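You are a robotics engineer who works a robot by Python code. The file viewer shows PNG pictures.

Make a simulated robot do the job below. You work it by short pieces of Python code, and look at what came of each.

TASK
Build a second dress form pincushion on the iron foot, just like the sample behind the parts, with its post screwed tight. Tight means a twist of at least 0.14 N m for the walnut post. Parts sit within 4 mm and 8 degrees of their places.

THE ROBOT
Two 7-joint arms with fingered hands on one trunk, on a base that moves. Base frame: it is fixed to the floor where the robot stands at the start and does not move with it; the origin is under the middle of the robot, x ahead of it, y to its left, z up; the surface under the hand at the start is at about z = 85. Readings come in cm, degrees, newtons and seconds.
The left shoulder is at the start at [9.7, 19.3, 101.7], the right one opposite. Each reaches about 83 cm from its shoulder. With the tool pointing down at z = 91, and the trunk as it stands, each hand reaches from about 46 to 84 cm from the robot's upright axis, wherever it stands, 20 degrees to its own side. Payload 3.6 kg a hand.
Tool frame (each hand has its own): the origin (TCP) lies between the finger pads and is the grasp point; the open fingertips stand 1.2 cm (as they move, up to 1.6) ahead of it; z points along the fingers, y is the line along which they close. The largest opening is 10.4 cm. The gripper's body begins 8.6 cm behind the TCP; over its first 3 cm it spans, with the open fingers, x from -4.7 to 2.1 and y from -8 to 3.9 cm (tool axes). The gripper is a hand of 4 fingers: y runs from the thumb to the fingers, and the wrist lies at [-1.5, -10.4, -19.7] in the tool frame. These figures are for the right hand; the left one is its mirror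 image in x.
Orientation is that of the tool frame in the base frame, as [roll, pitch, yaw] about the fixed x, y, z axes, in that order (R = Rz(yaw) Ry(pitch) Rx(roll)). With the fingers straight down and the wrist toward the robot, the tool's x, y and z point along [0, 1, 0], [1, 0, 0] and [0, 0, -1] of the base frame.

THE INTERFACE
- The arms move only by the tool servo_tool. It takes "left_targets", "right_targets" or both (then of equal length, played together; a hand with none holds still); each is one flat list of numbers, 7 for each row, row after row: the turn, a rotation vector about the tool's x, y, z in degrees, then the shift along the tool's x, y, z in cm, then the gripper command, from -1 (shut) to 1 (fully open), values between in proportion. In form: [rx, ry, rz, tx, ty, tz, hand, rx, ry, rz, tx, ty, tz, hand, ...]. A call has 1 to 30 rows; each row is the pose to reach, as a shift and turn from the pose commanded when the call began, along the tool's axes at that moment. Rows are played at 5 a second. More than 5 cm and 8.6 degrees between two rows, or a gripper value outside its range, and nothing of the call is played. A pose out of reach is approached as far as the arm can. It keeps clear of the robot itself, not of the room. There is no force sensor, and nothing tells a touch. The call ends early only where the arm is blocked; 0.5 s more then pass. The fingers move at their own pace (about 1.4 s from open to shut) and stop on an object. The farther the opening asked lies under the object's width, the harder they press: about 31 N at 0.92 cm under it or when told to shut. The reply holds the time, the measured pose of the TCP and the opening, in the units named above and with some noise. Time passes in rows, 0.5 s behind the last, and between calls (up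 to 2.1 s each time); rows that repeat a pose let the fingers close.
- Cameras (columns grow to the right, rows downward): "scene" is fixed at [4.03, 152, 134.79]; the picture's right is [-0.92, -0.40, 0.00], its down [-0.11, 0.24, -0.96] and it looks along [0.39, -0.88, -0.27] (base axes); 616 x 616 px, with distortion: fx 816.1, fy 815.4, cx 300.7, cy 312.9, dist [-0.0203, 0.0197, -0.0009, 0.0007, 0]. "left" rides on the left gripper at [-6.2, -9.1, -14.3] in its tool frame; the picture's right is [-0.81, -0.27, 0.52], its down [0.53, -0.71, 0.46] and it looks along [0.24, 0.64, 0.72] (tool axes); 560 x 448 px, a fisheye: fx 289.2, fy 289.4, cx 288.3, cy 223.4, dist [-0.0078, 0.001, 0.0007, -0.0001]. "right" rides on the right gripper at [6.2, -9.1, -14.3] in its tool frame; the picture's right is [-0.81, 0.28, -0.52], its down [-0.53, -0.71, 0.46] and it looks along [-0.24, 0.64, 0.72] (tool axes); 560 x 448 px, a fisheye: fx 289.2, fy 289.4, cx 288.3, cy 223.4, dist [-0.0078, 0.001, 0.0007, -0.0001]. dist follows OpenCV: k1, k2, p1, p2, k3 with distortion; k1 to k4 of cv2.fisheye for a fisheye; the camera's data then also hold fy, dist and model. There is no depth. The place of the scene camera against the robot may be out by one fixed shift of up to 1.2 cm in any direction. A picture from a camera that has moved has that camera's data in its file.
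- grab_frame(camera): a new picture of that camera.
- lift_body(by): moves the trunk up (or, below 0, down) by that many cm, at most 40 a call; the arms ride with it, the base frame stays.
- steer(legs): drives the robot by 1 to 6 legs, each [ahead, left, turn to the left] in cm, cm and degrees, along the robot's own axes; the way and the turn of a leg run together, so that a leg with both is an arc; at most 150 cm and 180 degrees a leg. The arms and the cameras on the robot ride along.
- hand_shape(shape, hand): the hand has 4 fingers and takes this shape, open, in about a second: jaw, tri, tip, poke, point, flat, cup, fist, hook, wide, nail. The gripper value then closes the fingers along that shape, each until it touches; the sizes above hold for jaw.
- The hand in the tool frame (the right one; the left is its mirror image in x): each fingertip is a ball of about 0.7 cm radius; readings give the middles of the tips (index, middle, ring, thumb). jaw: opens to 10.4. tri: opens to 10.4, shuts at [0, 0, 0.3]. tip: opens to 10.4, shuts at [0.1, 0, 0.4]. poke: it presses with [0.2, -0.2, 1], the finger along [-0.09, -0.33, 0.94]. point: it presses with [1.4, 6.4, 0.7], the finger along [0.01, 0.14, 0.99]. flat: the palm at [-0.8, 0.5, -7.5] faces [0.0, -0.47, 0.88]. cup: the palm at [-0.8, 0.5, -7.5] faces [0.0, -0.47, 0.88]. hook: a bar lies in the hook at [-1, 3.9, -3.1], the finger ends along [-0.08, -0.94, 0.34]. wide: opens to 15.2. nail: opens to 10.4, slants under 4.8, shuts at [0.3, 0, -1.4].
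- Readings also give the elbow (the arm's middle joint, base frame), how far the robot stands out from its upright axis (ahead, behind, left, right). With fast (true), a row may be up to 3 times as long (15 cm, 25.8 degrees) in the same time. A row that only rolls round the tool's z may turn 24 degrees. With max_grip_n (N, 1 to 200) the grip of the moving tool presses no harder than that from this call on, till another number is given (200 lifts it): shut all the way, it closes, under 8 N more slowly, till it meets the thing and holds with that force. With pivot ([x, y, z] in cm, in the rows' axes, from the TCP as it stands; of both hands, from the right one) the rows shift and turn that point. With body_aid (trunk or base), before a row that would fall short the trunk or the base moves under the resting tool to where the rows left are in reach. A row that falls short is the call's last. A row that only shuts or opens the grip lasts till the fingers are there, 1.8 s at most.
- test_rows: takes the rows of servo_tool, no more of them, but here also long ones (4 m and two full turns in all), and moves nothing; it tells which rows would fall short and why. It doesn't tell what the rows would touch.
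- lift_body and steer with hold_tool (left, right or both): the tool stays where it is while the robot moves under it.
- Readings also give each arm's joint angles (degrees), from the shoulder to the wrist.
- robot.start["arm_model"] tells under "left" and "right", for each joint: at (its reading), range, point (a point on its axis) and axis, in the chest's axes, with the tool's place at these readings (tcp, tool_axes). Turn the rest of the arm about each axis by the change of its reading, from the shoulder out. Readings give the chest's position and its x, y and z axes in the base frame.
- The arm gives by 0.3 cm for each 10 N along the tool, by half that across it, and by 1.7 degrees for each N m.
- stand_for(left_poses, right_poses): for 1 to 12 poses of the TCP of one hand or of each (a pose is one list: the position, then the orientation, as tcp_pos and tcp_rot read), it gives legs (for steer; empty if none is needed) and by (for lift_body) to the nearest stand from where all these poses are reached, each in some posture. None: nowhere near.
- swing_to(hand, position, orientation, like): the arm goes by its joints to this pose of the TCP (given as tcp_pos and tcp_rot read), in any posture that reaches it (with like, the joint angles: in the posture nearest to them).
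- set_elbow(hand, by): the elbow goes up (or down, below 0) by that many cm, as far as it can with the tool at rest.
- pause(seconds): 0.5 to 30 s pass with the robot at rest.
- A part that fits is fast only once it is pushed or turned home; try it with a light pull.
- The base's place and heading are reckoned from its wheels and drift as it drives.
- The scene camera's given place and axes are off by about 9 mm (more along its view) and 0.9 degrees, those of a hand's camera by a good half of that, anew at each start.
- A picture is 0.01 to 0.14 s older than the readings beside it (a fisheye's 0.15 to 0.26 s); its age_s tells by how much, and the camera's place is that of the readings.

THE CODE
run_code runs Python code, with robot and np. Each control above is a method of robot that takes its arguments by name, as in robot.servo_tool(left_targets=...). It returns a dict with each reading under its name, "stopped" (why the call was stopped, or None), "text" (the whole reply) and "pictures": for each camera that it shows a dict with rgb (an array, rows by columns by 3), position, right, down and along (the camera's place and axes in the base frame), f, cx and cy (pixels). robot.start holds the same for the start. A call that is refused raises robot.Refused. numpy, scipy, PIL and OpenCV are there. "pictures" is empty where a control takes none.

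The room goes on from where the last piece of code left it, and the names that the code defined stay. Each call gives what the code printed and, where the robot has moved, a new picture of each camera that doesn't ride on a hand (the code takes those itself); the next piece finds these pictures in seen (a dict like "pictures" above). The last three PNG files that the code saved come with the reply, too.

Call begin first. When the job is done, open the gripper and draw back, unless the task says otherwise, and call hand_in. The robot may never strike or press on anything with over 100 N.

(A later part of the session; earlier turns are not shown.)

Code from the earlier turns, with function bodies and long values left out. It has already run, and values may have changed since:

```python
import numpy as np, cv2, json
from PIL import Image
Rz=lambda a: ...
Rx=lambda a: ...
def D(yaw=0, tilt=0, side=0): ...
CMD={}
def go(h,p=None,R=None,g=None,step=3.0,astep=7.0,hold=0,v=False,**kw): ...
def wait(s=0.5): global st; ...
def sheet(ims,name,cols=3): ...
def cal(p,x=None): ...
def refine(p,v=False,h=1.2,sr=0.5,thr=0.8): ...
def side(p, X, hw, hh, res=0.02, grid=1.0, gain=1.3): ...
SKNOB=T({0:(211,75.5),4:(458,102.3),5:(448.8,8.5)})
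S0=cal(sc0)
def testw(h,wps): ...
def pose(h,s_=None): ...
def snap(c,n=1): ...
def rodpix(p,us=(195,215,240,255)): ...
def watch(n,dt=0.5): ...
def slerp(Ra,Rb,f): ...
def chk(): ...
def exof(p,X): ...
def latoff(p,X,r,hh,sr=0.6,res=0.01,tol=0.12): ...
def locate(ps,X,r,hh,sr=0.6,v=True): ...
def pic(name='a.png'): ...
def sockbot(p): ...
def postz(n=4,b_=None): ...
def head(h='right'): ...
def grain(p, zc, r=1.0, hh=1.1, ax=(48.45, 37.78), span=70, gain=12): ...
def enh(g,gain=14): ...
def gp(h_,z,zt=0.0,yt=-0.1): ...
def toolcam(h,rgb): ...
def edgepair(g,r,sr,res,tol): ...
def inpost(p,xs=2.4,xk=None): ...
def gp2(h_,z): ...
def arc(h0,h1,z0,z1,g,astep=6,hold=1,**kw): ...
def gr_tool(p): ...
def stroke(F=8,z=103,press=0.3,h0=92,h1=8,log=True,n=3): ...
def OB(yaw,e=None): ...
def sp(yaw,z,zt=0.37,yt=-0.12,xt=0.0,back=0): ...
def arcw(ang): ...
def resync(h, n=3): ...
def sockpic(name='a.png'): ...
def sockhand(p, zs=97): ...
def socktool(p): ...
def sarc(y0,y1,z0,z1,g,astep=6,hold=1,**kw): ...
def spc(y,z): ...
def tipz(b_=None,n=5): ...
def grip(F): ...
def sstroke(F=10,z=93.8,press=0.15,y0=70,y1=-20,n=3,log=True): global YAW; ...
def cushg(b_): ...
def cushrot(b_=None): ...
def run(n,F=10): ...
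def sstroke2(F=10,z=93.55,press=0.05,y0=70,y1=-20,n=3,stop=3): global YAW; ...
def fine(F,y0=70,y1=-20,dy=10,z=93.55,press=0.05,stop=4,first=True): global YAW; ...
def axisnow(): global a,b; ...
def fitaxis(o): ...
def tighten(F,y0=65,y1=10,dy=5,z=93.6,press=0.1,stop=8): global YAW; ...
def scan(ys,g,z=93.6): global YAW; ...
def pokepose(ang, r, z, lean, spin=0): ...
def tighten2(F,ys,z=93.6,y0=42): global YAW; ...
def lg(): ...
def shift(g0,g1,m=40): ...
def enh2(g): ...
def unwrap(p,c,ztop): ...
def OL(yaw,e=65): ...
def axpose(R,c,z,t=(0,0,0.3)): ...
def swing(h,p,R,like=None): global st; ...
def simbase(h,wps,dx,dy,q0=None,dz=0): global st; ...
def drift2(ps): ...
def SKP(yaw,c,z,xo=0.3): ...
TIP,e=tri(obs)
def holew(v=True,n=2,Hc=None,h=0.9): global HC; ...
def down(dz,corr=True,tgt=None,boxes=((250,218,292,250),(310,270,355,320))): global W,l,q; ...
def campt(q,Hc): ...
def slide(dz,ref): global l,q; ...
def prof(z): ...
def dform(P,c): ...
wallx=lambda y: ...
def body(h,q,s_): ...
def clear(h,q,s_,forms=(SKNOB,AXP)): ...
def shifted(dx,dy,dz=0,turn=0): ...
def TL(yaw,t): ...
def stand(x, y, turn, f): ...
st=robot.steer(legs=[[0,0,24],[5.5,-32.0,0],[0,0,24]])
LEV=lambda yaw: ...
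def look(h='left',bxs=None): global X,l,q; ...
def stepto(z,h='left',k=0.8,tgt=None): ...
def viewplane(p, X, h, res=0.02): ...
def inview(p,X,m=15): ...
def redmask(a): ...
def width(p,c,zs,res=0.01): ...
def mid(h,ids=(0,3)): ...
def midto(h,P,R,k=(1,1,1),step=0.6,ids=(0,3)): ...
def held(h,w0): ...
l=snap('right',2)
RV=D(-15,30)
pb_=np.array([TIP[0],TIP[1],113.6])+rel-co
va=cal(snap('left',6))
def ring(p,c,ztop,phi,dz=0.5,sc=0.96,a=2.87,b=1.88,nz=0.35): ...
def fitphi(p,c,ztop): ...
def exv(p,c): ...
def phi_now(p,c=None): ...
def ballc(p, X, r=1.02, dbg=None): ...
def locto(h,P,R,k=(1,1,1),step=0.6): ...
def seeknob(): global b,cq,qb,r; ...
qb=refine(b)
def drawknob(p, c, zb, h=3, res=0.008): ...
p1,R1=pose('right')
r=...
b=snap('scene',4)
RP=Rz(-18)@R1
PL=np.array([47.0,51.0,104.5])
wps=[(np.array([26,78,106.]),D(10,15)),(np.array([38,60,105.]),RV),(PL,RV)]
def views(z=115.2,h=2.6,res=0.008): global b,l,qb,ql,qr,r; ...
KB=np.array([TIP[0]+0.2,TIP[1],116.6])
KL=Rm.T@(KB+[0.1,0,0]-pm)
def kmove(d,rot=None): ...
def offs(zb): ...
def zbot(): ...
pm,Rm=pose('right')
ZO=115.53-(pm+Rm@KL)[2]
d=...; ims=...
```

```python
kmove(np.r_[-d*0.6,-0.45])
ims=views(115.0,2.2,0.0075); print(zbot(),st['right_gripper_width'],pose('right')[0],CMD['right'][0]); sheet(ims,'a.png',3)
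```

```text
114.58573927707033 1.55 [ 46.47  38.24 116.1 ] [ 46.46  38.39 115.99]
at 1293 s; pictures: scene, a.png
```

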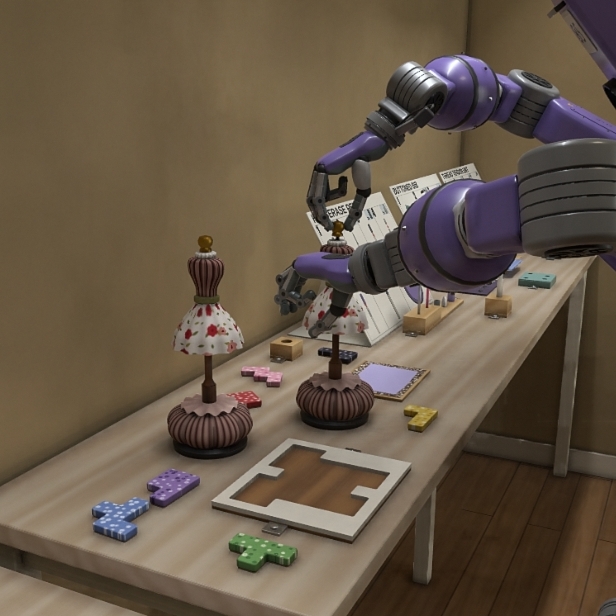

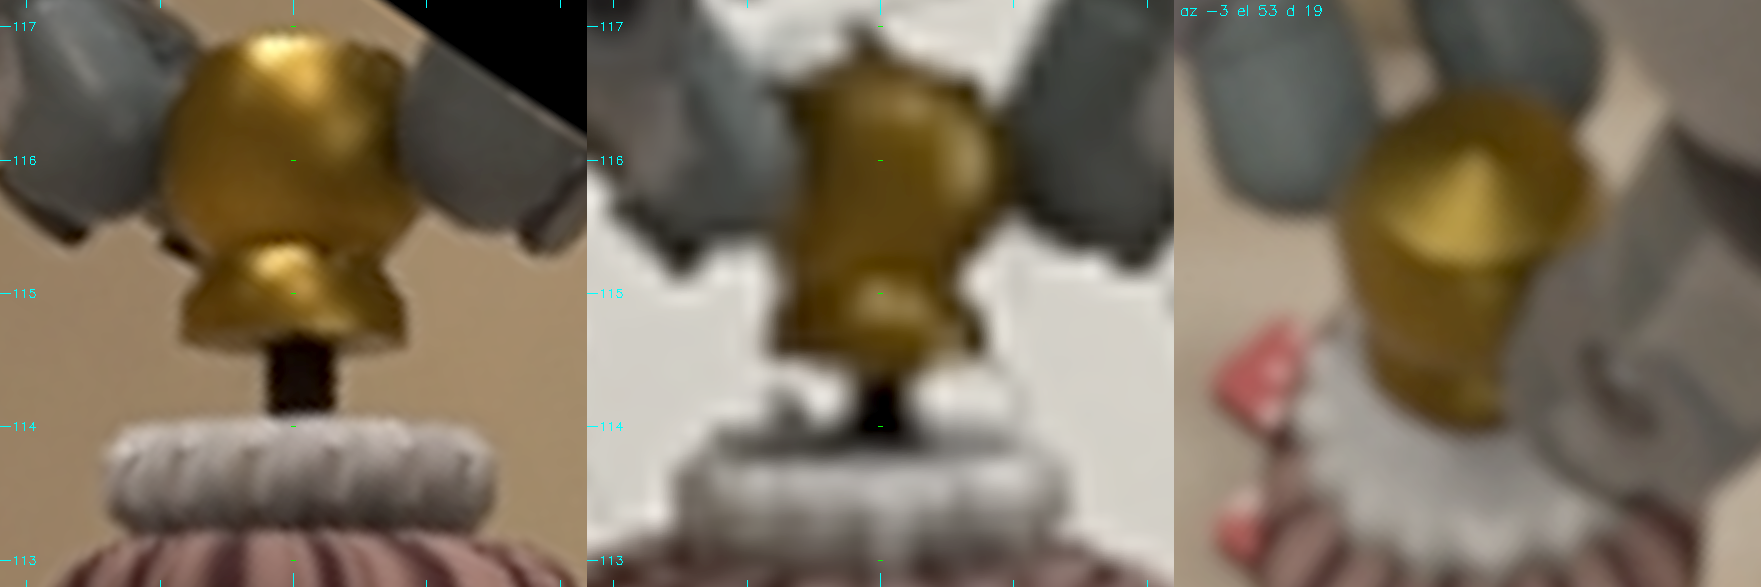

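```python
out=[]
for dz in [0.3,0.3]:
    kmove(np.array([-0.01,-0.025,-dz]))
    ims=views(115.0,2.2,0.0075); print(zbot(),st['right_gripper_width'],pose('right')[0],CMD['right'][0]); out+=ims
sheet(out,'a.png',3)
```

```text
114.29573927707034 1.49 [ 46.48  38.2  115.81] [ 46.45  38.37 115.69]
113.96573927707034 1.37 [ 46.56  38.13 115.48] [ 46.44  38.34 115.39]
at 1295 s; pictures: scene, a.png
```

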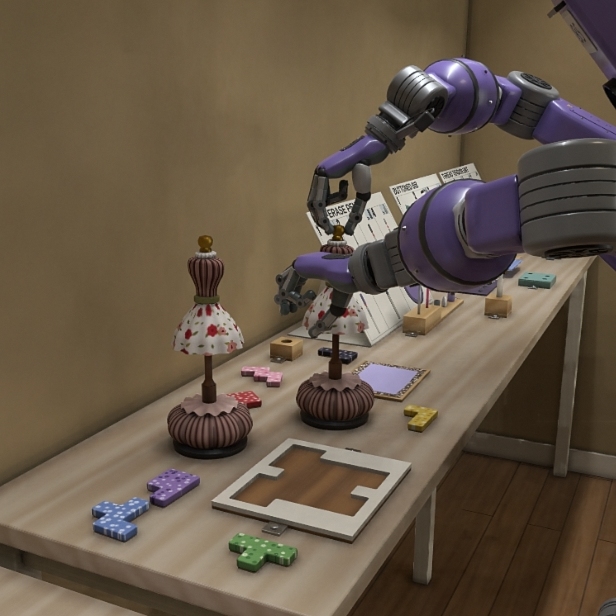

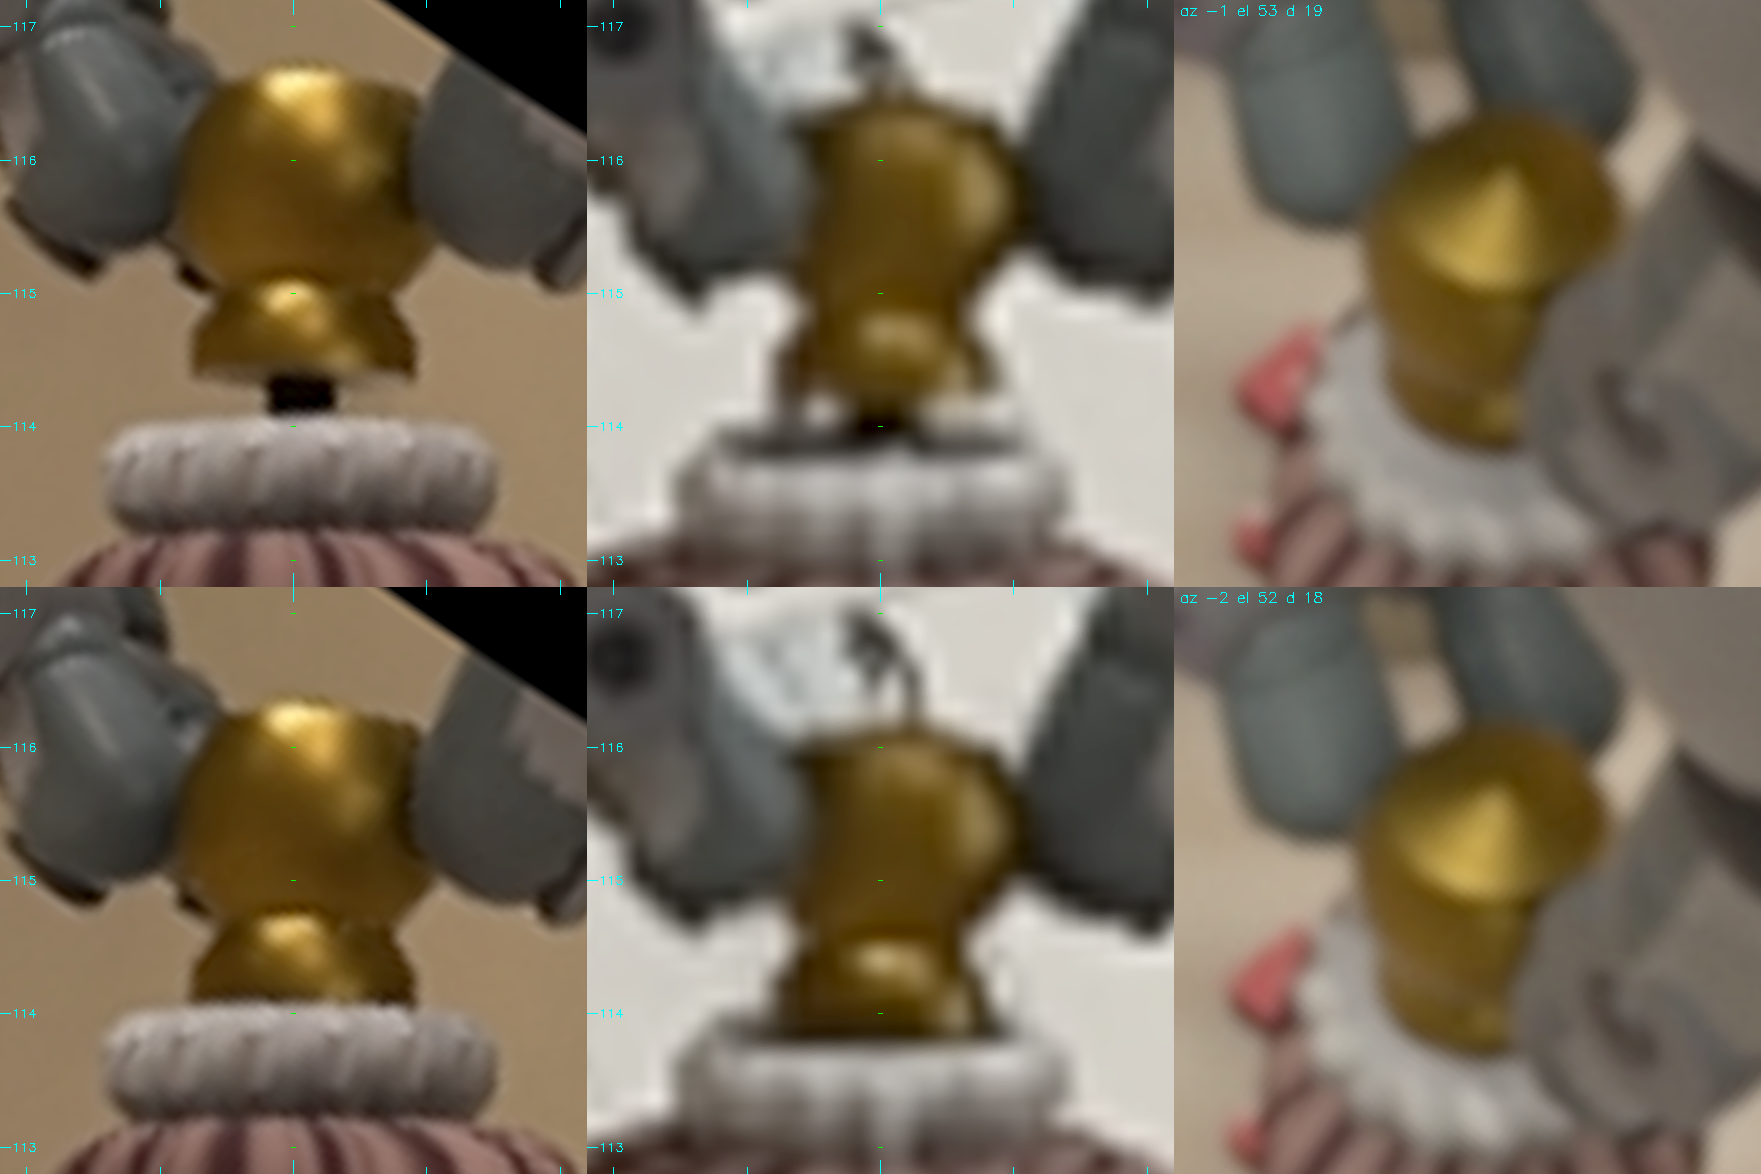

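```python
out=[]
for dz in [0.22,-0.22,-0.3]:
    kmove(np.array([0,0.01 if dz>0 else 0,-dz]))
    ims=views(115.0,2.2,0.0075); print(zbot(),st['right_gripper_width'],pose('right')[0],CMD['right'][0]); out+=ims[:1]
sheet(out,'a.png',3)
```

```text
113.88573927707034 1.36 [ 46.55  38.13 115.4 ] [ 46.44  38.35 115.17]
113.92513557557909 1.36 [ 46.34  38.27 115.44] [ 46.44  38.35 115.39]
114.13573927707034 1.36 [ 46.37  38.31 115.65] [ 46.44  38.35 115.69]
at 1299 s; pictures: scene, a.png
```

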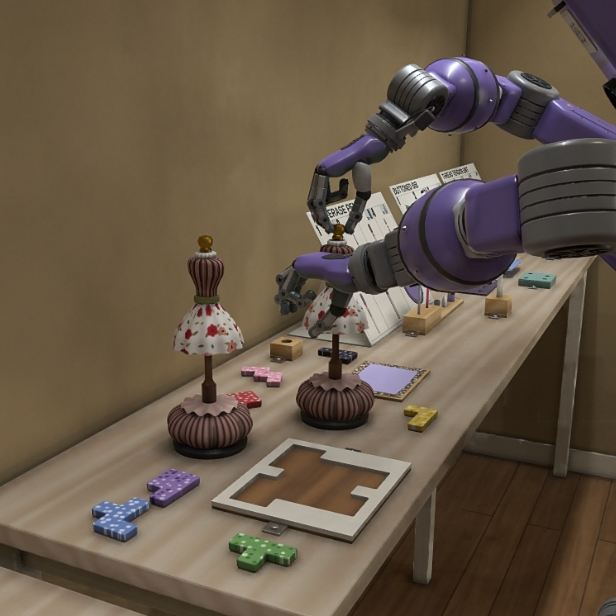

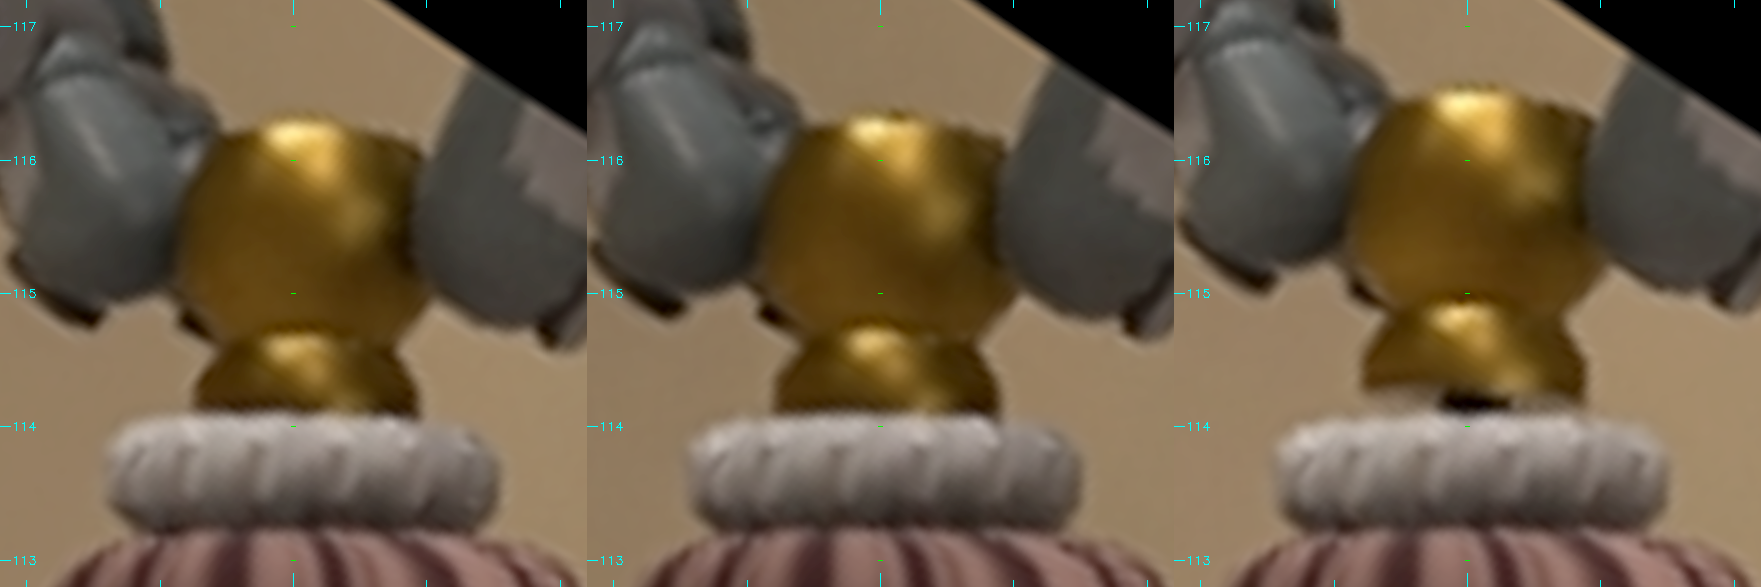

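```python
kmove(np.array([0.02,0.02,-0.3])); kmove(np.array([0,0,-0.22])); kmove(np.array([0,0,0.1]))
go('right',g=-0.3,hold=3,v=True); wait(0.5)
ims=views(115.0,2.2,0.0075)[:2]
p0=CMD['right'][0].copy()
go('right',p0+[0,0,3],step=0.8); go('right',p0+[0,0,6],step=1.5); go('right',[38,22,121],D(30),step=2.5); go('right',[32,2,114],D(30),v=True)
go('left',pb_,RV,step=1.0,hold=1); wait(0.5); vb=cal(snap('left',6))
sheet(ims,'b.png',2)
sheet([viewplane(va,[SKNOB[0],SKNOB[1],114.2]+0.11*exv(va,SKNOB),2.6,0.006),viewplane(vb,[TIP[0],TIP[1],114.2],2.6,0.006)],'a.png',2)
```

```text
right at [46.25, 38.3, 115.41] [177.1, -1.7, 117.1] err [-0.   -0.13  0.14] [-0.05  0.2  -0.31] w 3.58 q [143.  15. -98.  89.  86. -63.  54.]
right at [31.93, 2.0, 114.03] [179.9, -0.2, 120.3] err [-0.12  0.05  0.03] [ 0.22  0.01 -0.11] w 3.58 q [145.  86. -89. 126. 102. -76.  14.]
at 1312 s; pictures: scene, b.png, a.png
```

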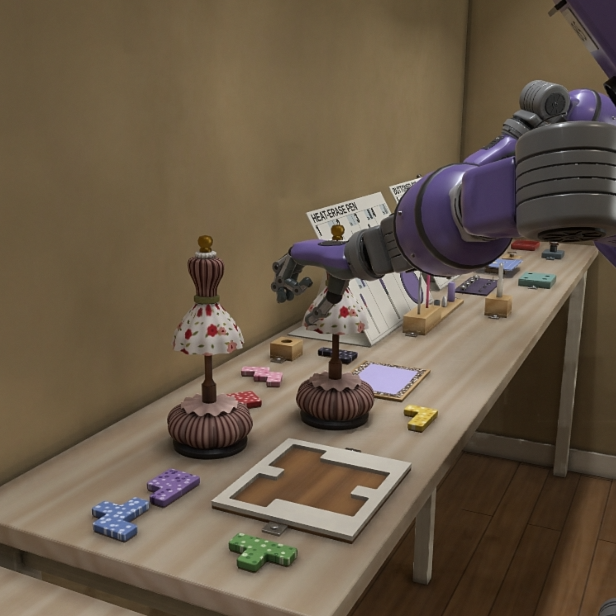

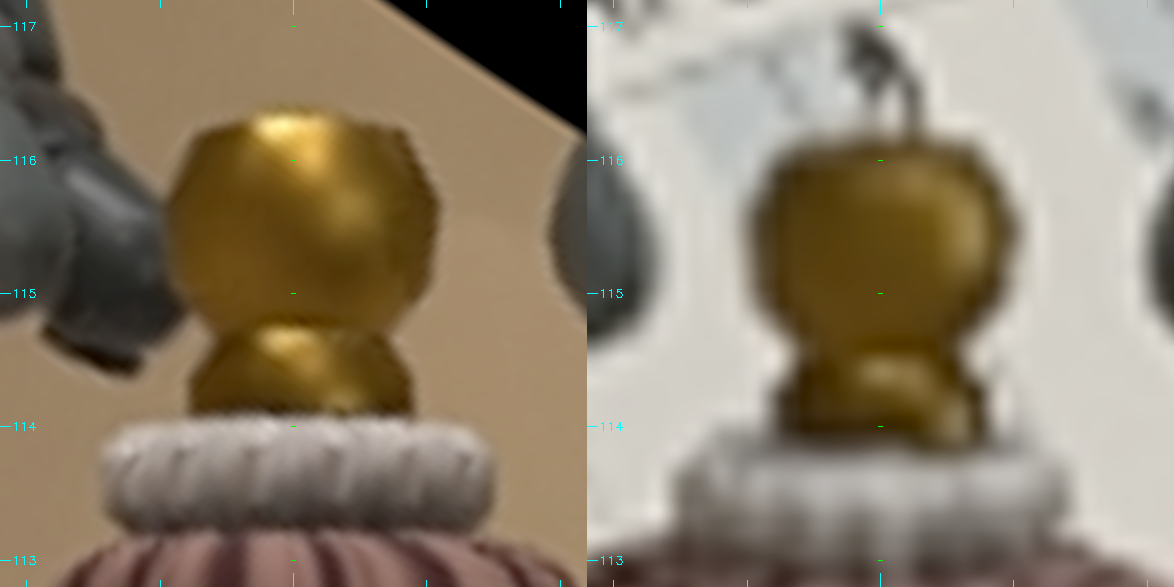

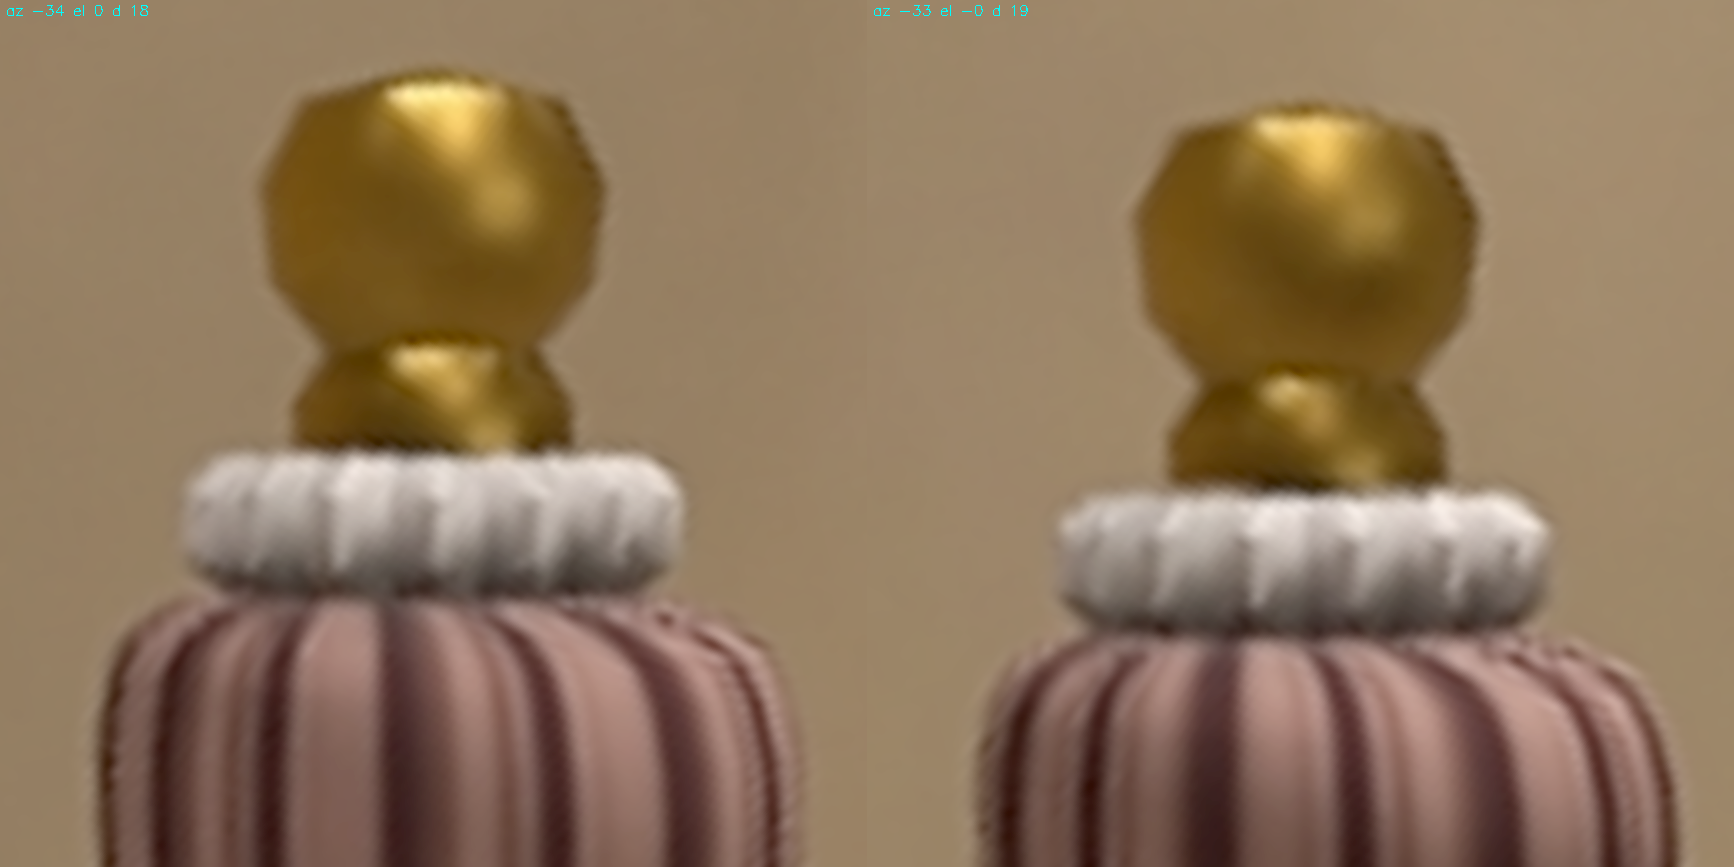

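```python
go('left',[40,56,107],RV,step=1.5); go('left',[26,78,108],D(10,15)); go('left',[12,88,108],D(35),g=0.8,v=True); go('right',g=0.8,hold=3); wait(3.0)
b=snap('scene',6); qb=refine(b,True)
sheet([side(qb,[TIP[0],TIP[1],100.3],8,17.5,0.025),side(qb,[SKNOB[0],SKNOB[1],100.3],8,17.5,0.025)],'a.png',2)
sheet([cv2.resize(S0['rgb'][150:616],None,fx=1.6,fy=1.6,interpolation=cv2.INTER_CUBIC),cv2.resize(b['rgb'][150:616],None,fx=1.6,fy=1.6,interpolation=cv2.INTER_CUBIC)],'b.png',2)
dd=np.abs(cv2.GaussianBlur(S0['rgb'],(0,0),0.8).astype(float)-cv2.GaussianBlur(b['rgb'],(0,0),0.8)).max(2); Image.fromarray(cv2.resize(np.clip(dd*3,0,255).astype(np.uint8),None,fx=1.6,fy=1.6)).save('c.png')
```

```text
left at [11.48, 87.97, 107.81] [180.0, 0.2, 125.0] err [ 0.04  0.16 -0.19] [-0.16 -0.11 -0.41] w 9.45 q [ -20.   49.   96.  117.   70. -101.   10.]
refine 11 [ 0.    0.01 -0.06  0.   -0.   -0.02] 0.21
at 1323 s; pictures: scene, a.png, b.png, c.png
```

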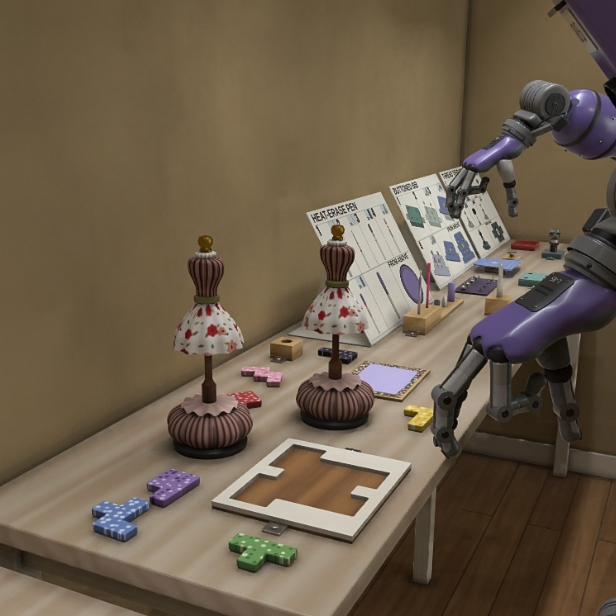

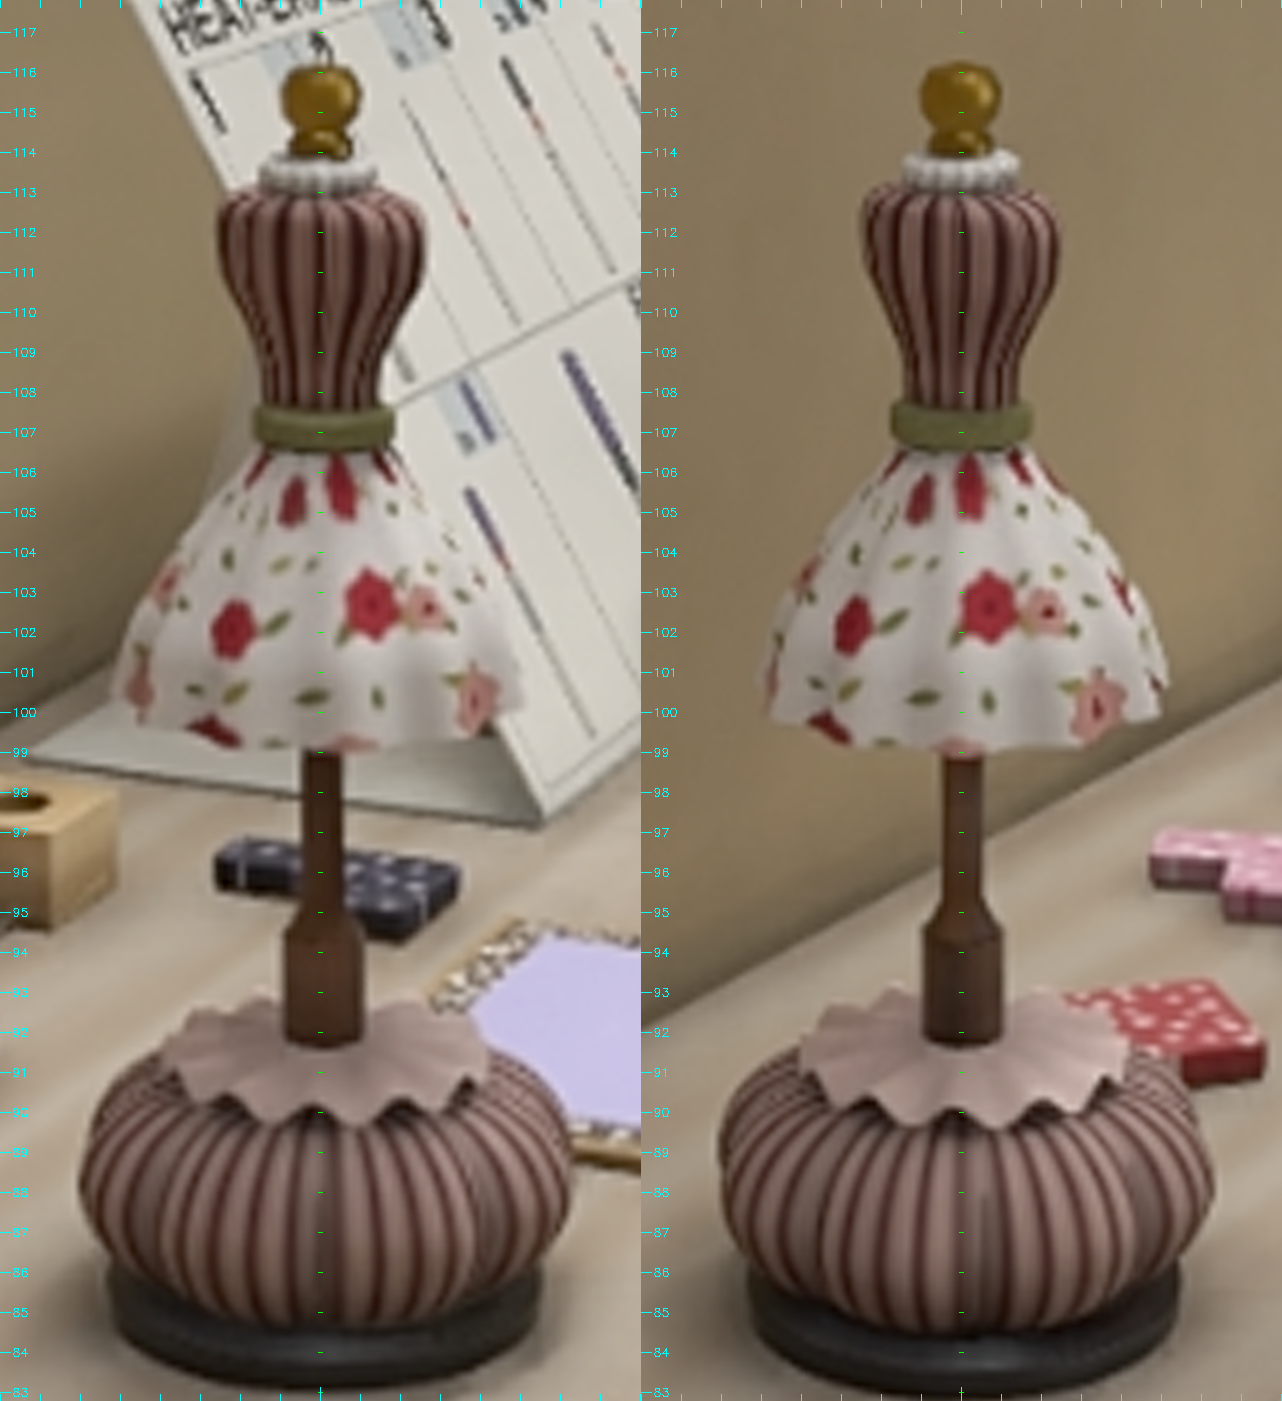

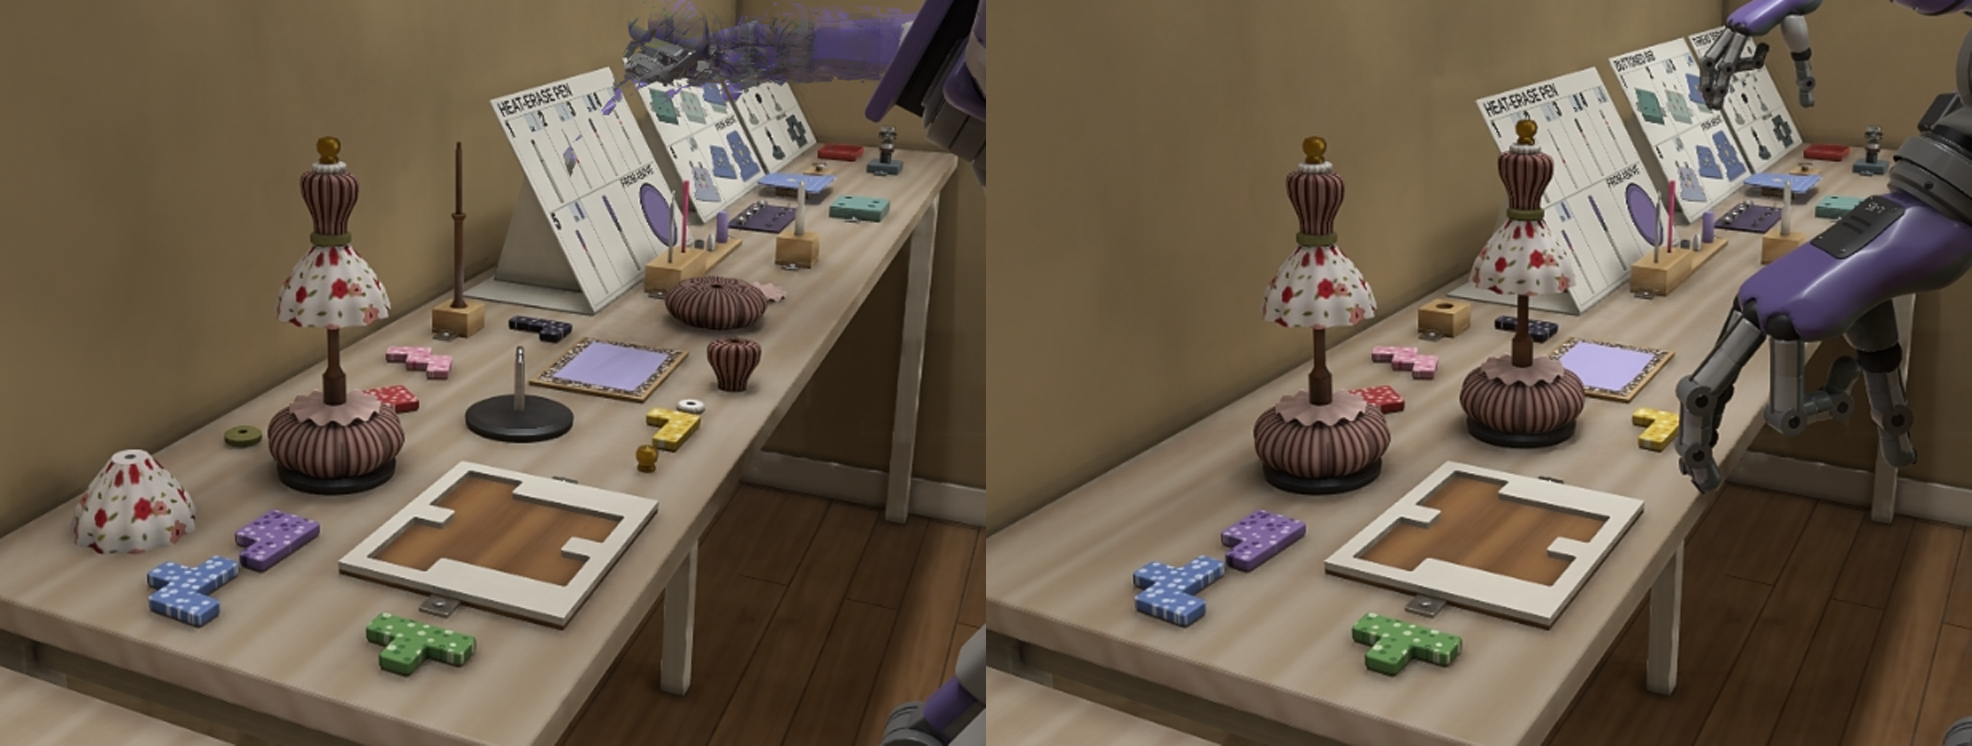

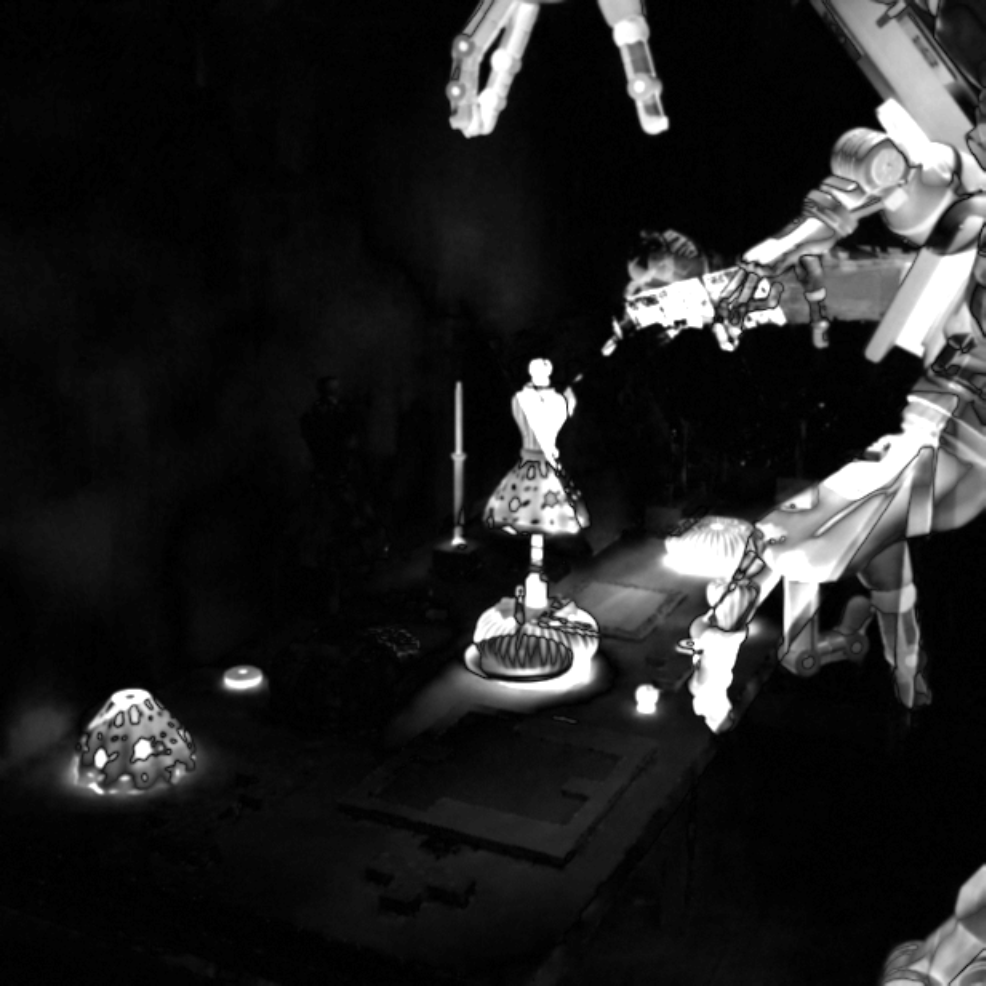

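Request:
hand_in()

```text
Handed in.
```

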